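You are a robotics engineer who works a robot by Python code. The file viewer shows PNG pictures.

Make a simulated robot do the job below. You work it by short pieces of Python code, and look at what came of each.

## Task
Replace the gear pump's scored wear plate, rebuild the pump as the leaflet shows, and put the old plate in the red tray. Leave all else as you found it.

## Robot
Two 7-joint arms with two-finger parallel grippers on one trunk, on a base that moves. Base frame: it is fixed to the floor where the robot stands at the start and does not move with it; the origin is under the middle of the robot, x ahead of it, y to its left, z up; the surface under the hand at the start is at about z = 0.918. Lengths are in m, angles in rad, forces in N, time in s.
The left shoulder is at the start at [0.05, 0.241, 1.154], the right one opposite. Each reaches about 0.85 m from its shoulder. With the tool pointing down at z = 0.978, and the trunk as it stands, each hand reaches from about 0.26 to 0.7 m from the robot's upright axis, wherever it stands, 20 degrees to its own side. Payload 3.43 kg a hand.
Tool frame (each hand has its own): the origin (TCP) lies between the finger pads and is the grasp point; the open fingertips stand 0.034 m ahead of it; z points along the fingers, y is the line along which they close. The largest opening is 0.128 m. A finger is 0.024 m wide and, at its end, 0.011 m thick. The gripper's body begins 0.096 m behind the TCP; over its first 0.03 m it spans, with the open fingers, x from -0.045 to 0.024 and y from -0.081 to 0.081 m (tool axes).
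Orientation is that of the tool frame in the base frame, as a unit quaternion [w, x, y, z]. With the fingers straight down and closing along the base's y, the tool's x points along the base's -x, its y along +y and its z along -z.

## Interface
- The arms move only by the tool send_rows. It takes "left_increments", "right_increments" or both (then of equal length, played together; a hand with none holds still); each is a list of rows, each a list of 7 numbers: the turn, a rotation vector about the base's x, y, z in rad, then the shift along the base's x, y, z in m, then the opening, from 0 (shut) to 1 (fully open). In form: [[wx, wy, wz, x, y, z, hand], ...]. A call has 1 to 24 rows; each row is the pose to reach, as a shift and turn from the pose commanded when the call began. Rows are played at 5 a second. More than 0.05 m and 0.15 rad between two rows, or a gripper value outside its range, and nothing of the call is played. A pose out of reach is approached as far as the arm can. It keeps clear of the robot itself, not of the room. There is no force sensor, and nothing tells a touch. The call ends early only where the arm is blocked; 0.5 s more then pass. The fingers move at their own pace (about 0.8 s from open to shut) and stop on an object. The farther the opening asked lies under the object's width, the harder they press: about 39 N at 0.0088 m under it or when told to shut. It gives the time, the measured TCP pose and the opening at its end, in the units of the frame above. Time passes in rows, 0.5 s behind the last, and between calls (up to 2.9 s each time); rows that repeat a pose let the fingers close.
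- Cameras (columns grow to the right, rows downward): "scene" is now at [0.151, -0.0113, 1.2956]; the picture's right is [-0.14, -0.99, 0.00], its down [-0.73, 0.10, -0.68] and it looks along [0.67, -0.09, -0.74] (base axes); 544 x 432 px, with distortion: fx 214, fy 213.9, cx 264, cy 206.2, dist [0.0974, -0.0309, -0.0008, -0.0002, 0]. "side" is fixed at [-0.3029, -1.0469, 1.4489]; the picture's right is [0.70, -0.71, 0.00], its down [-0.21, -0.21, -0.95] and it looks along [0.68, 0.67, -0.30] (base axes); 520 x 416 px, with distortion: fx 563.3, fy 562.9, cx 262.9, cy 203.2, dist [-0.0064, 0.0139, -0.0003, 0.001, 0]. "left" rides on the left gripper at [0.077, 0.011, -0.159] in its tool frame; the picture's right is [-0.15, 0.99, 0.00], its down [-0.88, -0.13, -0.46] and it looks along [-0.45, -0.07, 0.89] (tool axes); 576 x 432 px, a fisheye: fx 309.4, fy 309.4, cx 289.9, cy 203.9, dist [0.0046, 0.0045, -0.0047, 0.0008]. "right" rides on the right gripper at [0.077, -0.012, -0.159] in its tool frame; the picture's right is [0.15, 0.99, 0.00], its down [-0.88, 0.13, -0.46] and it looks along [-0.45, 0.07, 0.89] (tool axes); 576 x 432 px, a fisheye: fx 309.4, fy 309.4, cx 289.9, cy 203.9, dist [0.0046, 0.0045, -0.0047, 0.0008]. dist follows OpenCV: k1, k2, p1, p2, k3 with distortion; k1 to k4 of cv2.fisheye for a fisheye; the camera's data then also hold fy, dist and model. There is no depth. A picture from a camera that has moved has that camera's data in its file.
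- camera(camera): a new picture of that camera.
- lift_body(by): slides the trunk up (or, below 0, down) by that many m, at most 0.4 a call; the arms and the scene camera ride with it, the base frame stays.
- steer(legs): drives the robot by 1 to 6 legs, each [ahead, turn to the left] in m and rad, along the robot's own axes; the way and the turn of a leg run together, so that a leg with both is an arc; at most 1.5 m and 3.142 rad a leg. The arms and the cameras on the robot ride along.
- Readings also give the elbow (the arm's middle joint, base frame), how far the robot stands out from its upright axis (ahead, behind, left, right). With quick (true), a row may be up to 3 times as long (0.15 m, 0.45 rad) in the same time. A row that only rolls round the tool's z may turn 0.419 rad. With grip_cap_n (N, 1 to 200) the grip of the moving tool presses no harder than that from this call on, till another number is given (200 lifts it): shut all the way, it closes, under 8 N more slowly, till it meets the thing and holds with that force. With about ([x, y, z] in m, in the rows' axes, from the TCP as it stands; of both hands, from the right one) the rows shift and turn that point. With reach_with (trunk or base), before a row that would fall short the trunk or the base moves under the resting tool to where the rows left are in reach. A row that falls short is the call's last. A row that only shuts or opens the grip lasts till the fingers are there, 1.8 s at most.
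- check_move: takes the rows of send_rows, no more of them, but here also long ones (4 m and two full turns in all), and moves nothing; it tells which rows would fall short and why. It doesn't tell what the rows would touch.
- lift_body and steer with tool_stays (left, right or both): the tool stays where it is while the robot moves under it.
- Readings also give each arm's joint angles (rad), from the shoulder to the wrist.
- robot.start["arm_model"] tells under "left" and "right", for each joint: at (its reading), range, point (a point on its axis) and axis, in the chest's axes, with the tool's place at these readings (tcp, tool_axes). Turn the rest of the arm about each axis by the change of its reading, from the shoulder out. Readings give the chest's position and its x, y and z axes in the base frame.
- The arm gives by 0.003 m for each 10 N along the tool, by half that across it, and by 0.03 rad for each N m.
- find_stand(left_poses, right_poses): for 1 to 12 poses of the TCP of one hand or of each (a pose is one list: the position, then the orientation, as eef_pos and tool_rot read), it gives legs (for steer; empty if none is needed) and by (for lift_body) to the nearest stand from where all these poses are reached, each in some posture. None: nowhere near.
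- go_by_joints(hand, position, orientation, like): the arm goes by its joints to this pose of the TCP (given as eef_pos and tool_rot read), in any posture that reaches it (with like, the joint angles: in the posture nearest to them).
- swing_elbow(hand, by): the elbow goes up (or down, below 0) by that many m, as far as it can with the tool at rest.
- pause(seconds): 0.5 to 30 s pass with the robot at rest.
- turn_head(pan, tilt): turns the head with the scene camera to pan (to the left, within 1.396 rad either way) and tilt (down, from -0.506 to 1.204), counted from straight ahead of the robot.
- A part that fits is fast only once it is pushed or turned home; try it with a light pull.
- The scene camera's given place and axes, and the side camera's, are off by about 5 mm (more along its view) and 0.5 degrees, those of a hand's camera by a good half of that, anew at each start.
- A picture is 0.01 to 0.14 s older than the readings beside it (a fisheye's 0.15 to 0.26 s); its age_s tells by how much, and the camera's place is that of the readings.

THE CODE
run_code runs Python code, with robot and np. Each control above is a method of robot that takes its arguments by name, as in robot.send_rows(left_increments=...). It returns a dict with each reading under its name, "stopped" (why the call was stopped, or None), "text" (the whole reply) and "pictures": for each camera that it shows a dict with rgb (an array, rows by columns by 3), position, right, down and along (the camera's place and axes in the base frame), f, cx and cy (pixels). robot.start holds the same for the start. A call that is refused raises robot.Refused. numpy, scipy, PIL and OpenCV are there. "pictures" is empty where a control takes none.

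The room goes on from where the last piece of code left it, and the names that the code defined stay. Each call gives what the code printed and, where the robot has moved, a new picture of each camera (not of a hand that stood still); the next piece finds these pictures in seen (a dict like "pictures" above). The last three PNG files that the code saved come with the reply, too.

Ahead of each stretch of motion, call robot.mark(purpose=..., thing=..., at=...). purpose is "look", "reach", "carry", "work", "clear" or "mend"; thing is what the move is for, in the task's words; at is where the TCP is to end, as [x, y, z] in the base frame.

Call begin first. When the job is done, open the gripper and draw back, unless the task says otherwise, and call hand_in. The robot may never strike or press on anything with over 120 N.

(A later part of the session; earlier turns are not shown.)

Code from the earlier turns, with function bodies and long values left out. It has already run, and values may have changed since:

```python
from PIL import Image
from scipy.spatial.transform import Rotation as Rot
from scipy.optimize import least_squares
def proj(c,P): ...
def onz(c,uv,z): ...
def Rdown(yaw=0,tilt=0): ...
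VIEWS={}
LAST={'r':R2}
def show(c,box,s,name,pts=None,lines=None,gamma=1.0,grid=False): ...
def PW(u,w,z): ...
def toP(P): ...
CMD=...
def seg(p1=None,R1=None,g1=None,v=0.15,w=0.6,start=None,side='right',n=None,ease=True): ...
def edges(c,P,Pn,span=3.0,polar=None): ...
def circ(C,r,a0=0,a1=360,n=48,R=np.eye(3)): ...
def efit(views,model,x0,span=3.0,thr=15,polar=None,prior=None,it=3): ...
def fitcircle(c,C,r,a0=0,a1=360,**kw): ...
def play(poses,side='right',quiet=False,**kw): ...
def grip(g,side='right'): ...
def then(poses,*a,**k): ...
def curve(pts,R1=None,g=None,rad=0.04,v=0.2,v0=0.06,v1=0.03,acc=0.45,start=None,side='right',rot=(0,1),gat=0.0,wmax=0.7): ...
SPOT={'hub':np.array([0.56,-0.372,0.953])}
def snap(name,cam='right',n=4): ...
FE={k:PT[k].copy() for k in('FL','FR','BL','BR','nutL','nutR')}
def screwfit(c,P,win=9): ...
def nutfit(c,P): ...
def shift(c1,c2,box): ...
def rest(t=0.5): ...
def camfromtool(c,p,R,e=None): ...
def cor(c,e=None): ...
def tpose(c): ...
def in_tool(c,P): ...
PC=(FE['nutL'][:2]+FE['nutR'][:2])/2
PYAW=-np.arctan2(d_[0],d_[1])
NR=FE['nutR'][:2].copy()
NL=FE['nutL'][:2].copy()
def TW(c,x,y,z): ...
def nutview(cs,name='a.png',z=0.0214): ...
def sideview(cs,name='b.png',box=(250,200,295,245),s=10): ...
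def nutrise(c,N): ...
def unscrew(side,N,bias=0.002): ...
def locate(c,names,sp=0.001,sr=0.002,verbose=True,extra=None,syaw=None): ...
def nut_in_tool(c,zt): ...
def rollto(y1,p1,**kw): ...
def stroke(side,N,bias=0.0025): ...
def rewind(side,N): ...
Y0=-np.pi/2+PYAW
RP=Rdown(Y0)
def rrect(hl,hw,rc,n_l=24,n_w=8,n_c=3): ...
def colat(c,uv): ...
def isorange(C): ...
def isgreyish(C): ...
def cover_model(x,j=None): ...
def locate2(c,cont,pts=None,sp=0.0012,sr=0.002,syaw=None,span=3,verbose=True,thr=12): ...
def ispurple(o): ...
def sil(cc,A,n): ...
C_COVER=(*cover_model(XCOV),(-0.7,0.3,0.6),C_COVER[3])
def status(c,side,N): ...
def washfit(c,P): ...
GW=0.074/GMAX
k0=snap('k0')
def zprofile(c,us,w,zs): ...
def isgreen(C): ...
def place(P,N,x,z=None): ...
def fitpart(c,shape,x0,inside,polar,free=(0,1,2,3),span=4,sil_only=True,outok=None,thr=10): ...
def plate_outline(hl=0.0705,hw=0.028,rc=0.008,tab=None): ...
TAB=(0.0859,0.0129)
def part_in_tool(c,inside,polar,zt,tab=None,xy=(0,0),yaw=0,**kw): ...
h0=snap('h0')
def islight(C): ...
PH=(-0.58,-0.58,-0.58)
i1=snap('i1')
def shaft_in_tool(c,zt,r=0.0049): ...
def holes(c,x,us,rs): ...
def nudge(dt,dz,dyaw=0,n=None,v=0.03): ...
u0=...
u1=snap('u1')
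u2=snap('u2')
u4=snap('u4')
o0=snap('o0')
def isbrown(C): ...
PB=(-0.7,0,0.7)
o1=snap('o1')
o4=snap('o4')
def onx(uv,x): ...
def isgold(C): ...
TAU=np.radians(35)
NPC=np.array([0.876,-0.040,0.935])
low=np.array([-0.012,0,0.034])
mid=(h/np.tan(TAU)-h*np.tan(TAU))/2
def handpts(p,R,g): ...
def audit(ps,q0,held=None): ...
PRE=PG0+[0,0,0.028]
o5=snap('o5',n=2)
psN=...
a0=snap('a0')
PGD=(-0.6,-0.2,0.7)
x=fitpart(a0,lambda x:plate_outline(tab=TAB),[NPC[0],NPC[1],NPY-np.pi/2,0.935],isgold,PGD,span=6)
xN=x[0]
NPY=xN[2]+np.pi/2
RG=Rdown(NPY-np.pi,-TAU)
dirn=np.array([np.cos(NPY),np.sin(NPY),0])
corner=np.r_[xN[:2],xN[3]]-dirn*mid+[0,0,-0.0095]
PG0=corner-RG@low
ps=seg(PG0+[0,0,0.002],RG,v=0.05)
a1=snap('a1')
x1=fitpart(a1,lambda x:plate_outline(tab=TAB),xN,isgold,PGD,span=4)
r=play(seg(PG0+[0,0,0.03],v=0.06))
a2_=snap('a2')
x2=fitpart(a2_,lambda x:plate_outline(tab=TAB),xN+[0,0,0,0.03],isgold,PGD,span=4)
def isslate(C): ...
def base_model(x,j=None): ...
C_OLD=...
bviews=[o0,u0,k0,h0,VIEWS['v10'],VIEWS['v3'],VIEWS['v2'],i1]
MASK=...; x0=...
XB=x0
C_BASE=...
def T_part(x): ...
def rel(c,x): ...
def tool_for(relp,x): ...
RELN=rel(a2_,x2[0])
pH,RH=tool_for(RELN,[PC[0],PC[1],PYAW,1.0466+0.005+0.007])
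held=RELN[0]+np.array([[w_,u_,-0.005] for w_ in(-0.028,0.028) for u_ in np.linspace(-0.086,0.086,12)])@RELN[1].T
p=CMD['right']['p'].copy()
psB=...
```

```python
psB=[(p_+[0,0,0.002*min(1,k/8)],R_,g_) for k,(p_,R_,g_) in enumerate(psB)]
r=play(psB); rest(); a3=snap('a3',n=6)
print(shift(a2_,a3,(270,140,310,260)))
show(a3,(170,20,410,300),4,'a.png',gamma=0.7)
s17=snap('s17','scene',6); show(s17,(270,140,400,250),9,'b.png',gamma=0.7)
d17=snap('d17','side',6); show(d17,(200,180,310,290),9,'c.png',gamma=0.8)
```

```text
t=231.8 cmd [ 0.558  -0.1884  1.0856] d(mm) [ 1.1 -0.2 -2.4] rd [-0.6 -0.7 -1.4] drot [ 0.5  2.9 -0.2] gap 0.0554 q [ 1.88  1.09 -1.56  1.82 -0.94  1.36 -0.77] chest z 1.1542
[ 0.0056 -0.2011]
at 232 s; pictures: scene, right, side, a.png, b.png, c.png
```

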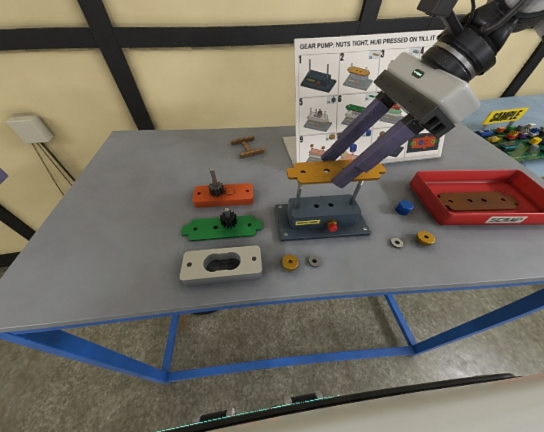

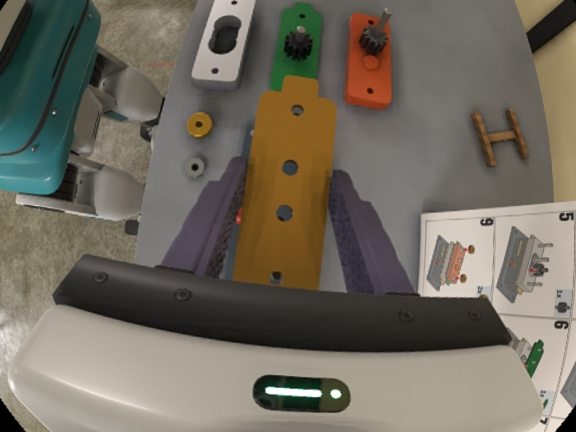

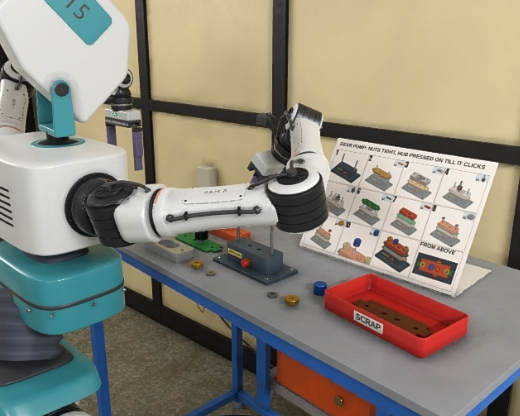

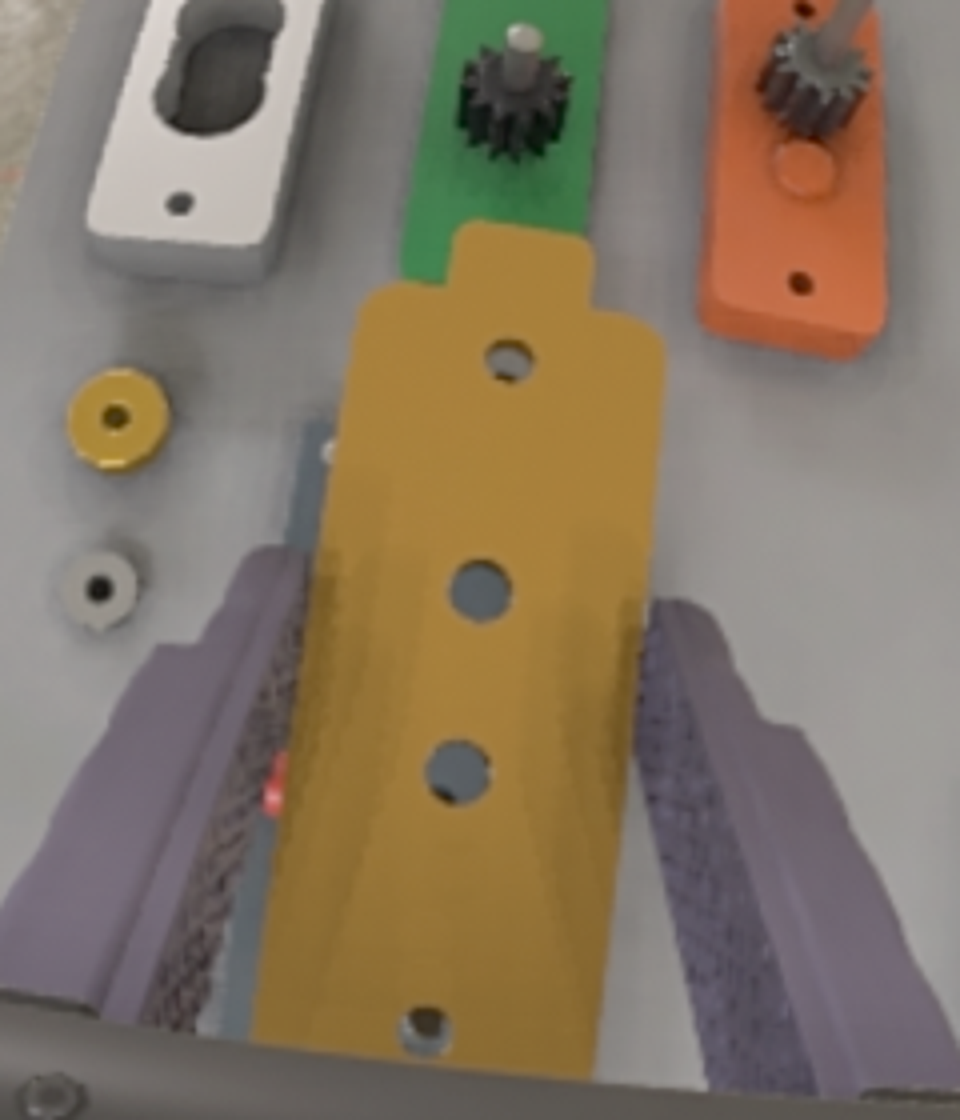

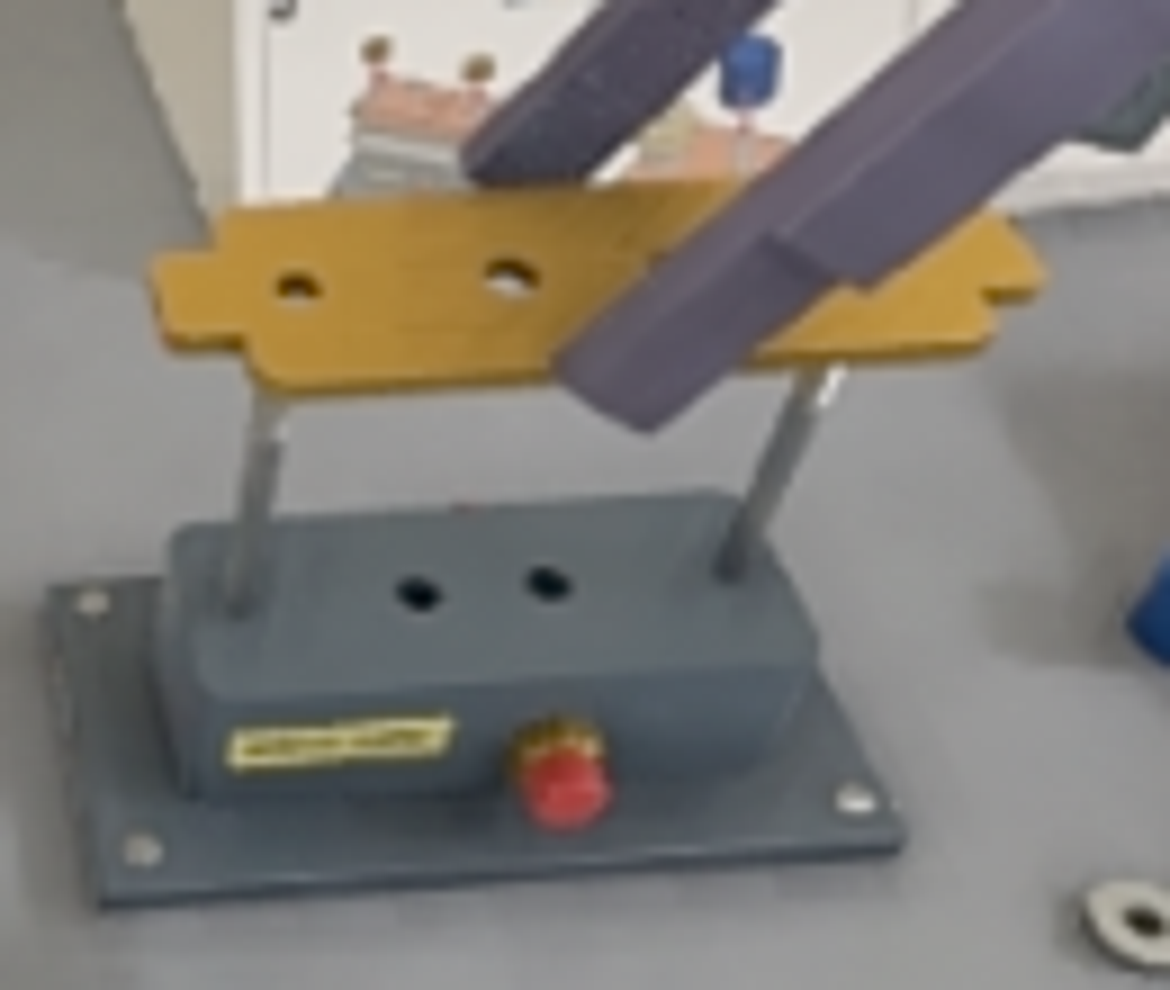

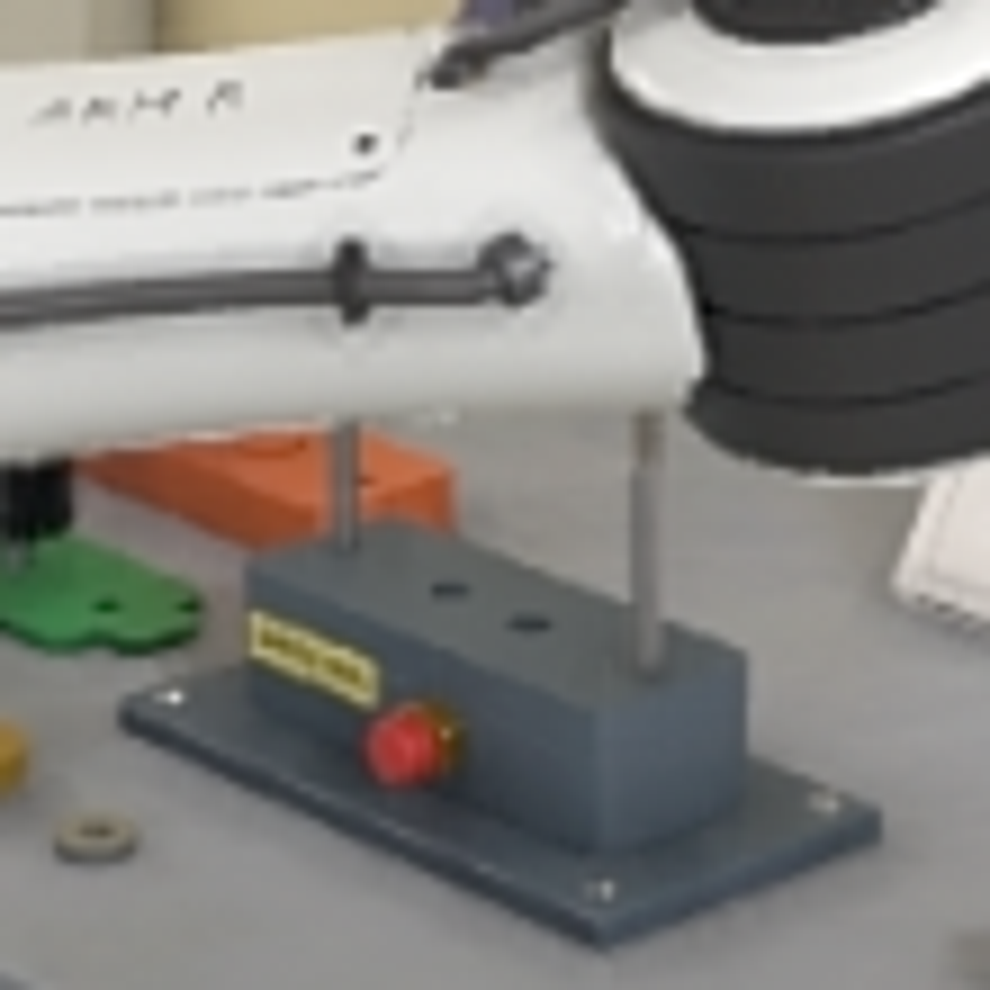

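```python
PNUT=(0.0,-0.5,0.85)
def nutT(c,P): 
    f_=fitcircle(c,P,0.0148,polar=(-0.6,-0.35,0.7),span=5); return fitcircle(c,f_[0],0.0148,polar=(-0.6,-0.35,0.7),span=2)
def holeT(c,P,r):
    f_=fitcircle(c,P,r,polar=(0.58,0.58,0.58),span=4,thr=5); return fitcircle(c,f_[0],r,polar=(0.58,0.58,0.58),span=1.5,thr=5)
LM={}
for k,P_,fn in (('nutL',np.array([0.4598,-0.0855,0.933]),lambda c,P:holeT(c,P,0.0043)),('washL',np.array([0.46,-0.135,0.922]),lambda c,P:holeT(c,P,0.0043))):
    L=[fn(c_,P_) for c_ in (o0,o1,u0,h0,i1)]; print(k,[(f_[0][:2]*1000).round(1).tolist()+[round(f_[1]*1000,1)] for f_ in L]); LM[k]=np.median([f_[0] for f_ in L],0)
def lm_obs(c,names):
    return {k:(LM[k],proj(cor(c),holeT(c,LM[k],0.0043)[0])) for k in names}
def locate3(c,cont,lms=(),pts=(),sp=0.0012,sr=0.002,syaw=None,span=3,verbose=True,thr=8,extra=None,d0=None):
    pc,Rc=c['cmd']; sg=np.array([sp]*3+[sr,sr,syaw or sr]); d=np.zeros(6) if d0 is None else np.array(d0); c.pop('pose',None)
    mk=lambda d:camfromtool(c,pc+d[:3],Rot.from_rotvec(d[3:]).as_matrix()@Rc)
    obs=[(FE[k],proj(cor(c),screwfit(c,FE[k])[0])) for k in pts]+list(lm_obs(c,lms).values())+list(extra or [])
    for it in range(4):
        cc=mk(d); E=[]
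        if it or not obs:
          for A,B,polar,test in cont:
            uv=proj(cc,A); dd=proj(cc,B)-uv; dd/=np.linalg.norm(dd,axis=1)[:,None]
            m=(uv[:,1]>5)&(uv[:,0]>5)&(uv[:,0]<570)&(uv[:,1]<280)
            e_,n_,st=edges(cc,A,B,span if it<2 else 1.5,polar); m&=st>thr
            if test is not None: m&=test(cc,A,(B-A)/1e-4,colat(c,e_-2.2*dd),colat(c,e_+2.2*dd))
            E.append((A[m],e_[m],n_[m]))
        def f(d):
            cc=mk(d); return np.concatenate([d/sg]+[(proj(cc,P)-uv)/0.15 for P,uv in obs]+[((proj(cc,A)-e_)*n_).sum(1)/0.6 for A,e_,n_ in E if len(A)])
        s=least_squares(f,d,x_scale=0.001,loss='soft_l1',f_scale=1.5); d=s.x
    c['pose']=(pc+d[:3],Rot.from_rotvec(d[3:]).as_matrix()@Rc); locate3.E=E
    if verbose: print('pose-cmd',(d*1000).round(1),'sd',(np.sqrt(np.diag(np.linalg.inv(s.jac.T@s.jac)))*1000).round(1),'n',[len(x[0]) for x in E],'res',(s.fun[6:6+2*len(obs)]*0.15).round(1))
    return d
locate3(a3,[C_BASE],lms=('nutL','washL'),d0=[0,0,-0.0015,0,0,0])
def newplate(c):
    p,R=tpose(c); o=p+R@RELN[0]; x=fitpart(c,lambda x:plate_outline(tab=TAB),[o[0],o[1],PYAW,o[2]],isgold,PGD,span=3); print('plate u,w,z',(toP([x[0][0],x[0][1],x[0][3]])*1000).round(2),'dyaw %.1f'%((x[0][2]-PYAW)*1000),x[1:]); return x[0]
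xp=newplate(a3); H_=holes(a3,xp,(0.0576,0.0152,-0.0152,-0.0576),(0.0043,0.0053,0.0053,0.0043))
ZST=1.0466
def holeviews(c,name,cent):
    cc=cor(c); L=[proj(cc,circ(np.r_[N_,ZST],r_,n=40)[0][list(range(40))+[0]]) for N_ in(NL,NR) for r_ in(0.003,)]
    ims=[]
    for C in cent:
        u_,v_=proj(cc,C).round().astype(int); show(c,(u_-14,v_-14,u_+14,v_+14),22,'tmp.png',lines=L,gamma=0.6); ims.append(np.array(Image.open('tmp.png')))
    import os; os.remove('tmp.png'); Image.fromarray(np.hstack(ims)).save(name)
holeviews(a3,'a.png',[H_[0],H_[3]])
```

```text
nutL [[459.6, -86.2, np.float64(4.0)], [459.7, -86.3, np.float64(4.1)], [459.8, -86.3, np.float64(4.0)], [459.5, -86.5, np.float64(4.0)], [459.6, -86.4, np.float64(3.9)]]
washL [[459.4, -134.8, np.float64(4.1)], [459.5, -134.9, np.float64(4.2)], [459.7, -134.7, np.float64(4.1)], [459.7, -134.7, np.float64(4.0)], [459.6, -134.8, np.float64(3.9)]]
pose-cmd [-0.1 -0.8  0.  -0.5  0.  -1.2] sd [0.4 0.5 0.9 2.  1.9 1.8] n [11] res [ 0.2 -0.  -0.1  0.1]
plate u,w,z [  -0.62   -0.04 1060.11] dyaw -1.4 (0.18, 68)
hole u=57.6 off [-0.03 -0.01] r 4.43 (0.15, 48)
hole u=15.2 off [ 0.03 -0.48] r 5.41 (0.18, 48)
hole u=-15.2 off [ 0.03 -0.88] r 5.43 (0.2, 48)
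hole u=-57.6 off [0.06 0.73] r 2.65 (0.37, 48)
at 232 s; pictures: a.png
```

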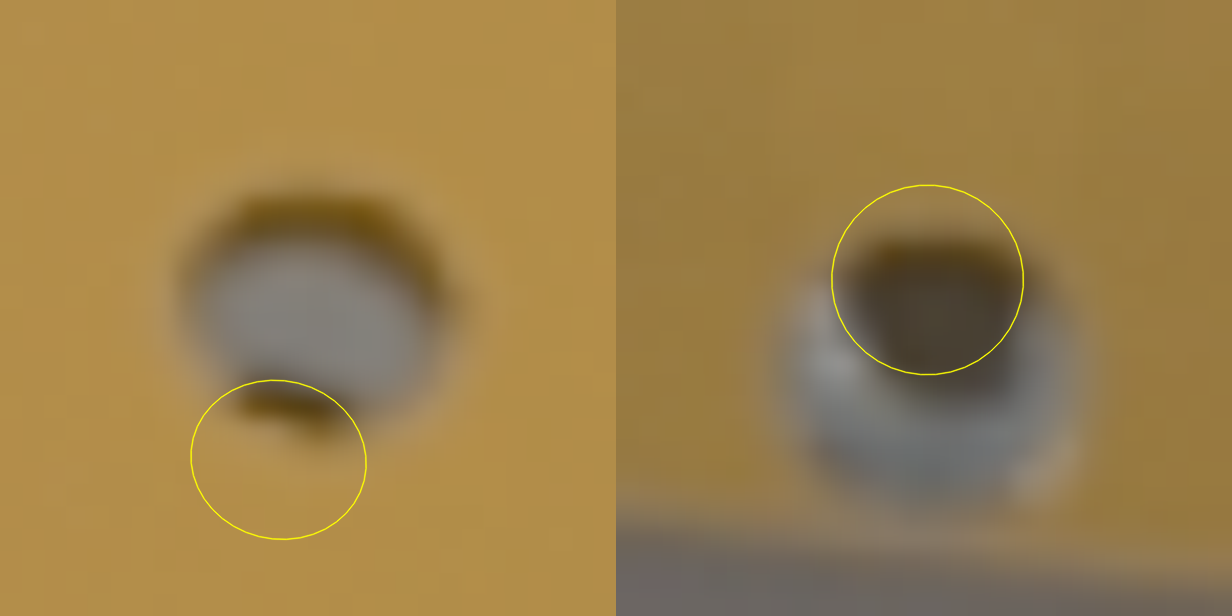

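```python
US=0.0576; UG=0.01525
def fitholes(c,x0,us,rs,polar,arcs=None,outline=None,tilt=False):
    def mod(y):
        A=[];B=[]
        for i,(u_,r_) in enumerate(zip(us,rs)):
            a0_,a1_=(arcs or {}).get(i,(0,360)); a_=np.radians(np.linspace(a0_,a1_,36,endpoint=False)); n_=np.c_[np.cos(a_),np.sin(a_)]
            A_,B_=place(np.array([u_,0])+(r_+y[4])*n_,n_,y[:4]); A.append(A_);B.append(B_)
        return np.vstack(A),np.vstack(B)
    y=efit(c,mod,np.r_[x0[:4],0],span=2,polar=polar,thr=12); return y,round(efit.rms,2),efit.n
for c_ in (a0,a2_,a3):
    p,R=tpose(c_); x0=xN if c_ is a0 else (x2[0] if c_ is a2_ else xp)
    y=fitholes(c_,x0,(US,UG,-UG,-US),(0.0043,0.0053,0.0053,0.0043),(0.75,0.35,-0.55)); print(y, (y[0][:4]-x0)*1000)
print('plate u,w,z',(toP([y[0][0],y[0][1],y[0][3]])*1000).round(2),'dyaw',(y[0][2]-PYAW)*1000)
cc=cor(a3); cR=proj(cc,H_[3]).round()-14; cL=proj(cc,H_[0]).round()-14
tipR=cR+np.array([935-616,315])/22-0.5
print('tipR at',toP(onz(cc,tipR,ZST))*1000,'cam',toP(cc['position']))
```

```text
(array([ 0.8775, -0.0396, -1.2768,  0.9351, -0.0003]), 0.15, 144) [-0.776  -0.1058 -1.1948  1.123 ]
(array([ 0.8771, -0.0399, -1.2778,  0.9653, -0.0001]), 0.25, 144) [-0.7043 -0.0926 -0.3213  1.098 ]
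(array([ 0.5584, -0.1785, -0.0502,  1.0618, -0.    ]), 0.28, 143) [-0.1694 -0.962  -1.7921  1.7361]
plate u,w,z [  -1.59   -0.16 1061.84] dyaw -3.1607630449401043
tipR at [ -58.6936    0.3602 1046.6   ] cam [-0.0396 -0.0102  1.2603]
at 232 s; pictures: none, as the robot has not moved
```

```python
def wnudge(du,dw,dz,dyaw=0,n=None,v=0.03,about=None):
    c=CMD['right']; d=PW(du,dw,0)-PW(0,0,0); Z=Rot.from_euler('z',dyaw).as_matrix(); p=c['p']
    if about is not None: p=np.r_[about,0]+Z@(p-np.r_[about,0])
    return seg(p+d+[0,0,dz],Z@c['R'],v=v,n=n,ease=False)
r=play(wnudge(0.0007,0.0004,-0.0078,0.002,n=2,about=PC)); rest(); a4=snap('a4',n=6)
locate3(a4,[C_BASE],lms=('nutL','washL'))
xp=newplate(a4); p,R=tpose(a4); RELH=rel(a3,y[0]); o=p+R@RELH[0]; print('plate by holes',toP(o)*1000)
H_=place(np.array([[US,0],[-US,0]]),np.zeros((2,2)),[o[0],o[1],xp[2]-0.0015,o[2]])[0]
holeviews(a4,'a.png',H_)
cc=cor(a4); print(proj(cc,H_)-proj(cc,H_).round())
```

```text
t=233.0 cmd [ 0.5585 -0.1877  1.0778] d(mm) [-0.2 -0.5 -0. ] rd [-0.7 -0.9 -0.7] drot [ 0.3  3.4 -4.7] gap 0.0554 q [ 1.86  1.1  -1.57  1.83 -0.95  1.35 -0.77] chest z 1.1542
pose-cmd [-0.6 -0.9  0.1 -0.6  0.4 -1.4] sd [0.4 0.5 0.8 2.  1.9 2. ] n [11] res [ 0.2 -0.  -0.1  0.1]
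plate u,w,z [  -0.1    -0.14 1052.4 ] dyaw 0.4 (0.2, 70)
plate by holes [  -1.0515   -0.2722 1054.0946]
[[ 0.0617 -0.2257]
 [-0.233  -0.3189]]
at 234 s; pictures: scene, right, side, a.png
```

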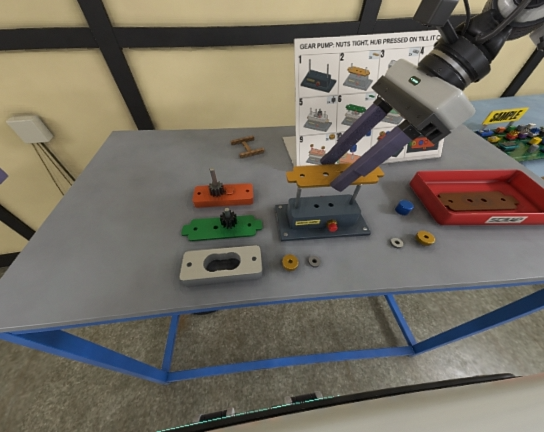

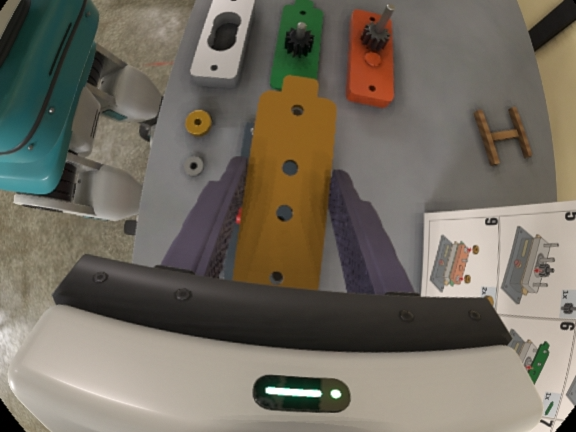

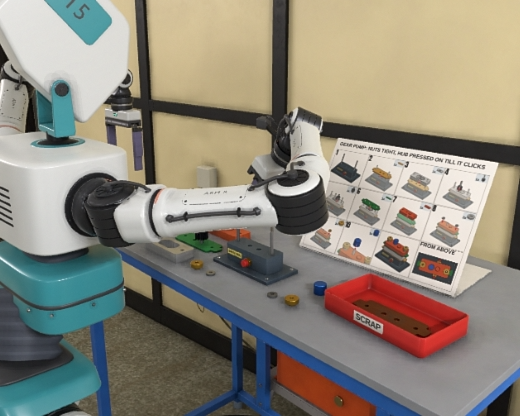

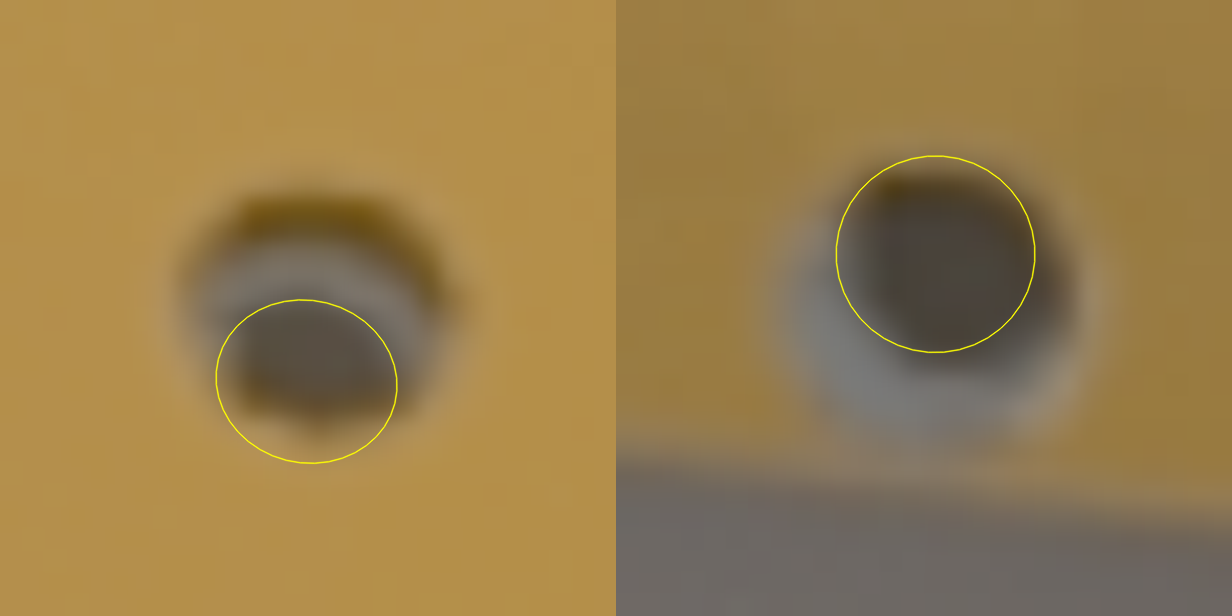

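```python
ps=wnudge(0.0004,0.0008,-0.001,0,n=1); ps=then(ps,ps[-1][0]+[0,0,-0.011],n=5,ease=False)
r=play(ps); a5=snap('a5',n=4); locate3(a5,[C_BASE],lms=('nutL','washL')); xp=newplate(a5); print(shift(a4,a5,(270,140,310,260)))
show(a5,(170,20,410,300),4,'a.png',gamma=0.7)
```

```text
t=235.0 cmd [ 0.5593 -0.1873  1.0658] d(mm) [-2.1 -0.1 -1.9] rd [-1.3  0.6 -1.5] drot [ 1.4  2.5 -3.8] gap 0.0554 q [ 1.84  1.1  -1.57  1.84 -0.96  1.32 -0.78] chest z 1.1542
pose-cmd [-0.5  0.   1.   0.1  0.5 -0.4] sd [0.4 0.4 0.9 1.9 2.  1.9] n [10] res [ 0.1 -0.1 -0.1  0.1]
plate u,w,z [   1.27    0.7  1041.5 ] dyaw 1.5 (0.17, 68)
[-0.0272  0.0476]
at 235 s; pictures: scene, right, side, a.png
```

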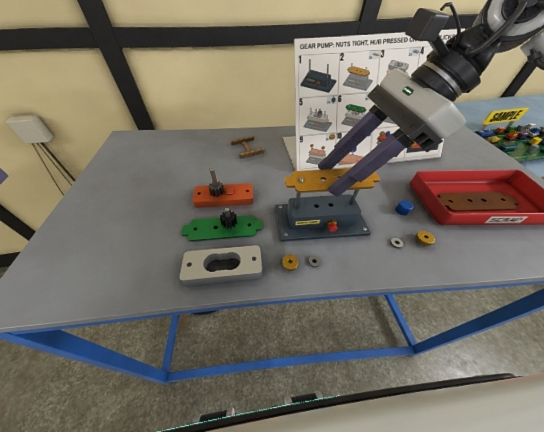

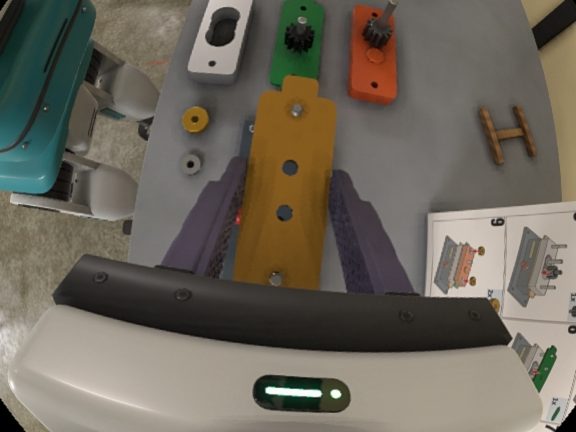

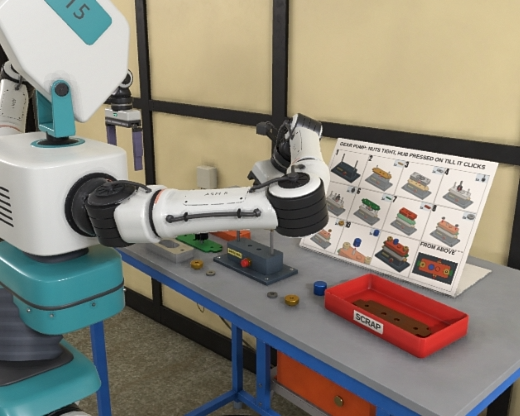

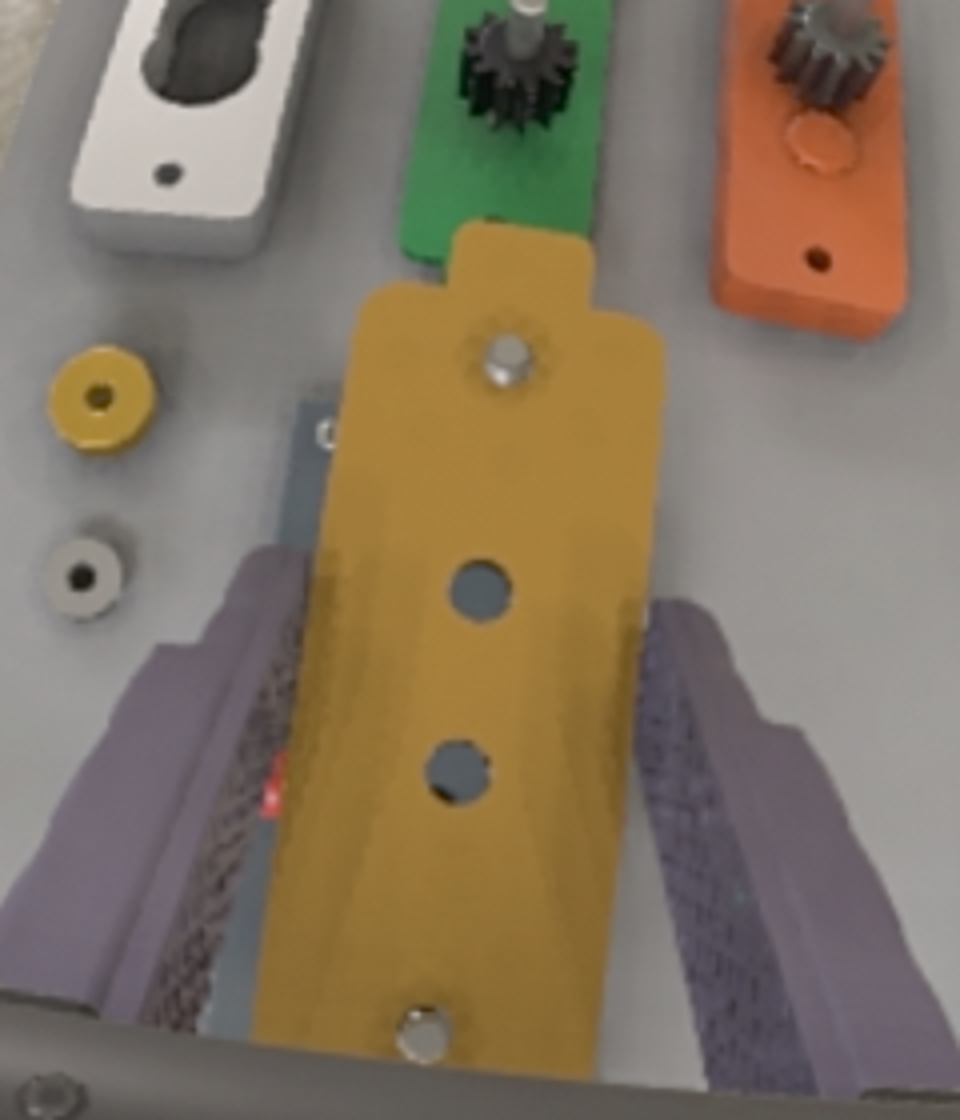

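```python
p=CMD['right']['p'].copy(); q=np.array([p[0]-0.0003,p[1]-0.0002,1.0030])
ps=seg(q+[0,0,0.002],v=0.045); r=play(then(ps,q,n=1)); a6=snap('a6',n=2); print(shift(a4,a6,(270,140,310,260)))
assert abs(r['right_eef_pos'][2]-q[2])<0.004
robot.mark(purpose='clear',thing='new wear plate',at=(q+[0,-0.02,0.06]).tolist())
r=play(grip(GW)); rest(); a7=snap('a7',n=4); locate3(a7,[C_BASE],lms=('nutL','washL'))
x=fitpart(a7,lambda x:plate_outline(tab=TAB),[PC[0],PC[1],PYAW,0.973],isgold,PGD,span=4); print((toP([x[0][0],x[0][1],x[0][3]])*1000).round(1),x)
show(a7,(170,20,410,300),3.5,'a.png',gamma=0.7)
s18=snap('s18','scene',6); show(s18,(270,140,400,250),9,'b.png',gamma=0.7)
```

```text
t=237.4 cmd [ 0.559  -0.1875  1.003 ] d(mm) [0.1 0.8 0.5] rd [ 0.4 -0.8  0.5] drot [-1.8  2.1  0.4] gap 0.0554 q [ 1.72  1.13 -1.61  1.88 -1.04  1.21 -0.84] chest z 1.1542
[ 0.148  -0.0734]
t=238.2 cmd [ 0.559  -0.1875  1.003 ] d(mm) [0.3 0.8 0.8] rd [ 0.6 -0.7  0.8] drot [-1.5  1.4  0.3] gap 0.0736 q [ 1.72  1.13 -1.61  1.88 -1.04  1.21 -0.84] chest z 1.1543
pose-cmd [-0.2 -0.4  0.8 -0.4 -0.6 -2.5] sd [0.2 0.4 0.6 2.  2.  1.6] n [23] res [ 0.  -0.1  0.2  0.2]
[  0.4   0.1 972.9] (array([ 0.5588, -0.1765, -0.0477,  0.9729]), 0.25, 74)
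at 239 s; pictures: scene, right, side, a.png, b.png
```

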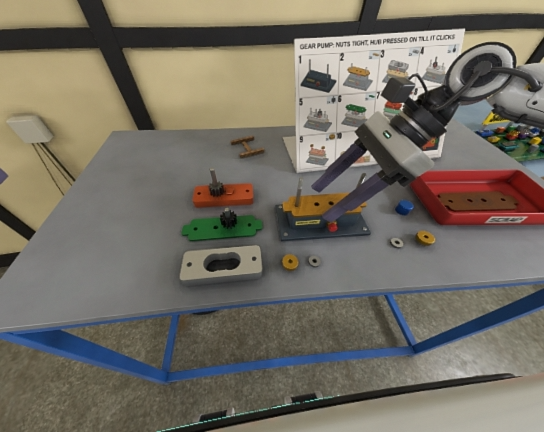

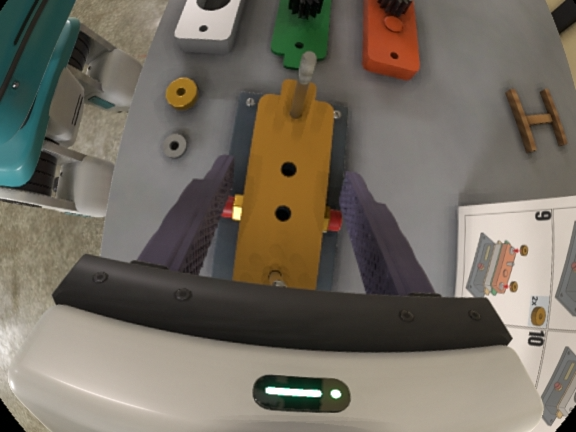

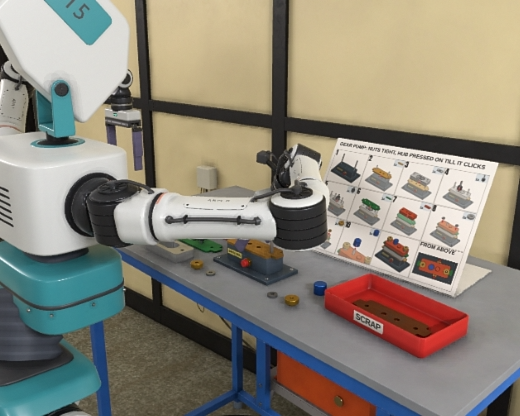

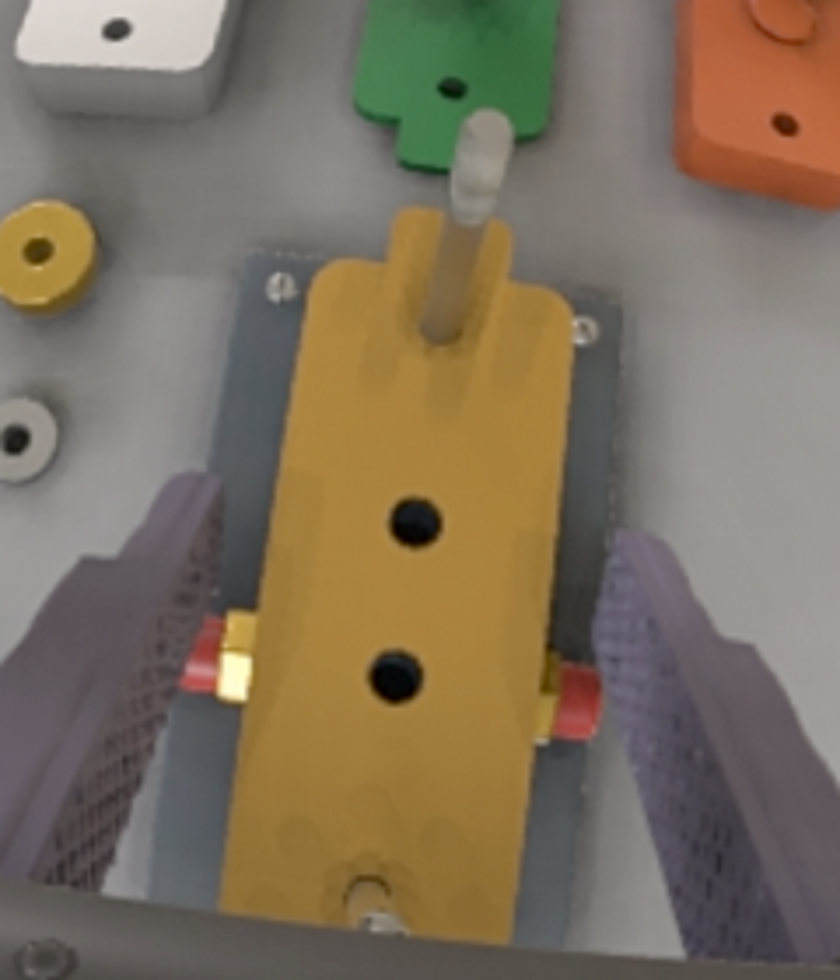

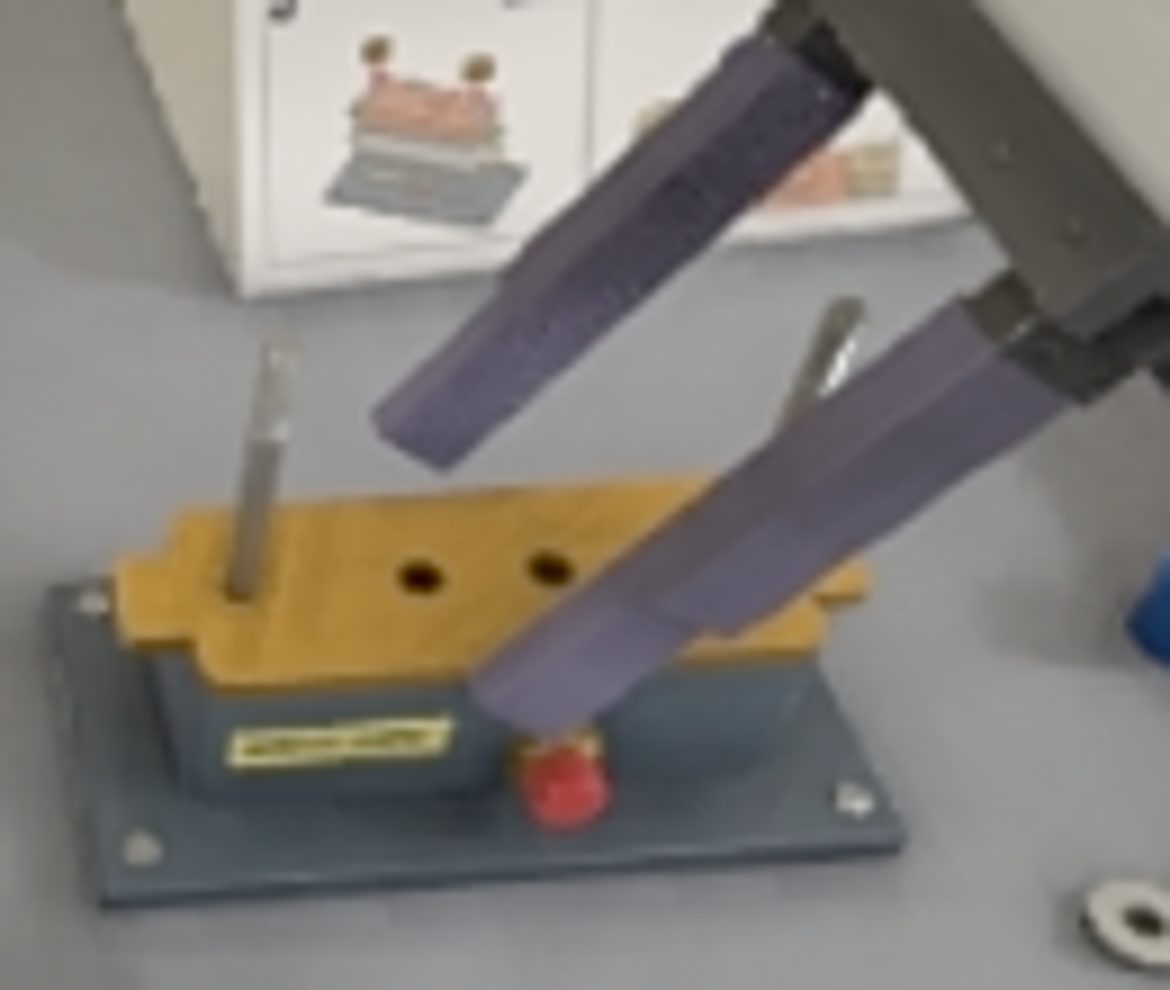

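```python
p=CMD['right']['p'].copy(); q=SPOT['housing']
robot.mark(purpose='reach',thing='housing',at=q.tolist())
ps=curve([[p[0],p[1],1.115],[q[0],q[1],1.115],q+[0,0,0.018]],R1=RP,rad=[0.025,0.05],v1=0.015,rot=(0.15,0.7))
r=play(ps); rest(); u5=snap('u5')
def ishous(C): return (C.min(1)>105)&(C.max(1)<1.25*C.min(1))
def hous_in_tool(c,zt,xy=(0,0)):
    p,R=tpose(c); yw=np.arctan2(R[1,0],R[0,0])-np.pi/2; O=p+R@np.array([xy[0],xy[1],zt]); x=np.array([O[0],O[1],yw,O[2]]); cc=cor(c)
    for it in range(3):
        A,B=place(*plate_outline(),x); uv=proj(cc,A); d=proj(cc,B)-uv; d/=np.linalg.norm(d,axis=1)[:,None]
        e_,_,st=edges(cc,A,B,4 if it==0 else 2,PH); i_,o=colat(c,e_-2.2*d),colat(c,e_+2.2*d)
        m=ishous(i_)&(o.sum(1)<i_.sum(1)-40)&~ispurple(o)&(((cc['position']-A)*(B-A)/1e-4).sum(1)<0.002)&(uv[:,1]<280)
        x=efit(c,lambda y:tuple(Z[m] for Z in place(*plate_outline(),y)),x,span=4 if it==0 else 2,polar=PH,it=2,thr=10)
    t=in_tool(c,[x[0],x[1],x[3]]); print('in tool',(t*1000).round(2),'yaw %.1f'%((x[2]-yw)*1000),round(efit.rms,2),efit.n,'pump',(toP([x[0],x[1],x[3]])*1000).round(2),'dyaw %.1f'%((x[2]-PYAW)*1000)); return t,x[2]-yw,x
hous_in_tool(u1,0.015); hous_in_tool(u2,0.015); hous_in_tool(u4,0.015); t,yw,_=hous_in_tool(u5,0.033)
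ps=nudge(t[:2]*0.8,-0.018,yw,v=0.05); play(ps,quiet=True); r=play(grip(0)); u6=snap('u6'); hous_in_tool(u6,0.015)
```

```text
t=241.9 cmd [0.472  0.04   0.9752] d(mm) [-1.1  0.8 -0.5] rd [-1.8  1.  -1.8] drot [-1.4  2.7  5.2] gap 0.0736 q [ 2.    0.1  -1.8   1.78 -1.18  1.31  0.06] chest z 1.1546
in tool [-0.28  0.04 14.66] yaw 0.6 0.23 71 pump [ -0.14   0.05 996.84] dyaw -0.4
in tool [-0.4   0.02 14.76] yaw 0.6 0.25 67 pump [  -0.89    0.15 1083.74] dyaw 0.6
in tool [-0.58  0.25 14.89] yaw -0.1 0.21 84 pump [212.   -96.51 942.31] dyaw -0.1
in tool [-0.62  1.35 32.14] yaw -3.3 0.2 87 pump [211.96 -95.41 943.06] dyaw -3.3
t=244.6 cmd [0.4731 0.0395 0.9572] d(mm) [0.5 0.2 0.7] rd [-0.4 -0.1  0.3] drot [-3.3  0.8 -0.4] gap 0.0558 q [ 1.99  0.09 -1.84  1.78 -1.2   1.27  0.07] chest z 1.1547
in tool [-1.09  0.05 15.29] yaw 5.7 0.22 69 pump [210.99 -95.63 941.91] dyaw 2.4
at 245 s; pictures: scene, right, side
```

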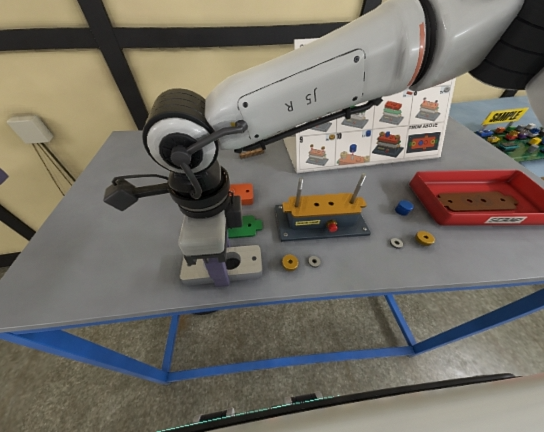

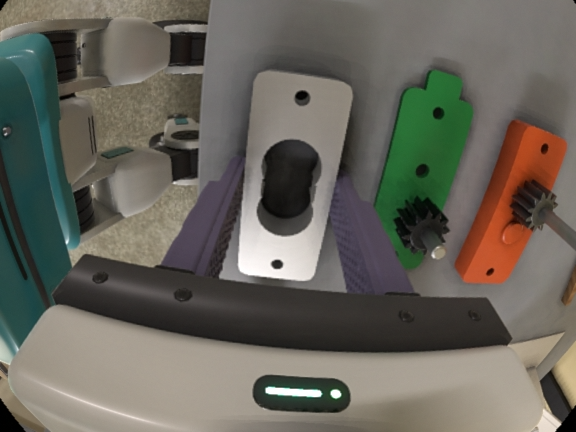

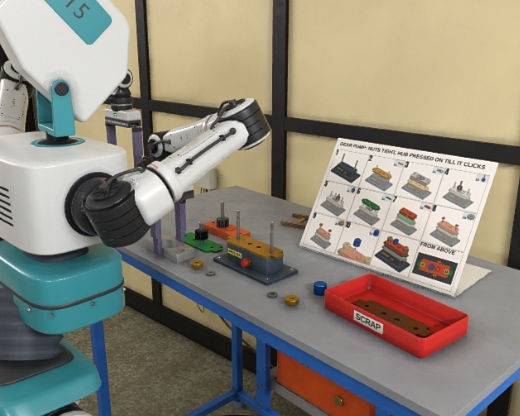

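```python
def target(t,yw,ztop,C=None):
    C=PC if C is None else C
    R=Rdown(Y0-yw); return np.r_[C,ztop]-R@t,R
t,yw,_=hous_in_tool(u6,0.015)
pH,RH=target(t,yw,ZST+0.024+0.007); p=CMD['right']['p'].copy()
robot.mark(purpose='carry',thing='housing',at=[pH[0],pH[1],1.012])
ps=curve([[p[0],p[1],1.118],[pH[0],pH[1],1.118],pH],R1=RH,rad=[0.05,0.02],v=0.18,v1=0.01,acc=0.35)
r=play(ps); rest(); u7=snap('u7',n=6)
def locP(c,**kw): return locate3(c,[C_BASE],lms=('nutL','washL'),pts=('FL','BL'),**kw)
locP(u7); t,yw,xh=hous_in_tool(u7,0.015)
H_=place(np.array([[US,0],[-US,0]]),np.zeros((2,2)),xh)[0]; holeviews(u7,'a.png',H_)
print('holes',[(toP(holeT(u7,h_,0.0043)[0])*1000).round(2) for h_ in H_])
show(u7,(170,20,410,300),3.5,'b.png',gamma=0.7)
```

```text
in tool [-1.09  0.05 15.29] yaw 5.7 0.22 69 pump [210.99 -95.63 941.91] dyaw 2.4
t=247.9 cmd [ 0.5587 -0.1758  1.0929] d(mm) [ 0.2  0.6 -1. ] rd [-0.8  0.1 -1.1] drot [-1.1  2.4  1.3] gap 0.0558 q [ 2.12  0.68 -1.73  1.72 -1.12  1.7  -0.49] chest z 1.1522
pose-cmd [-0.7 -0.4 -1.1 -0.4  0.9 -1.7] sd [0.4 0.3 0.5 1.9 2.  1.3] n [23] res [ 0.1 -0.1 -0.2  0.2 -0.  -0.  -0.1  0. ]
in tool [-1.11 -0.   15.26] yaw 6.0 0.23 68 pump [  -0.4    -0.72 1076.57] dyaw -1.5
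holes [array([  57.3 ,   -0.58, 1076.57]), array([ -57.89,   -0.81, 1076.57])]
at 248 s; pictures: scene, right, side, a.png, b.png
```

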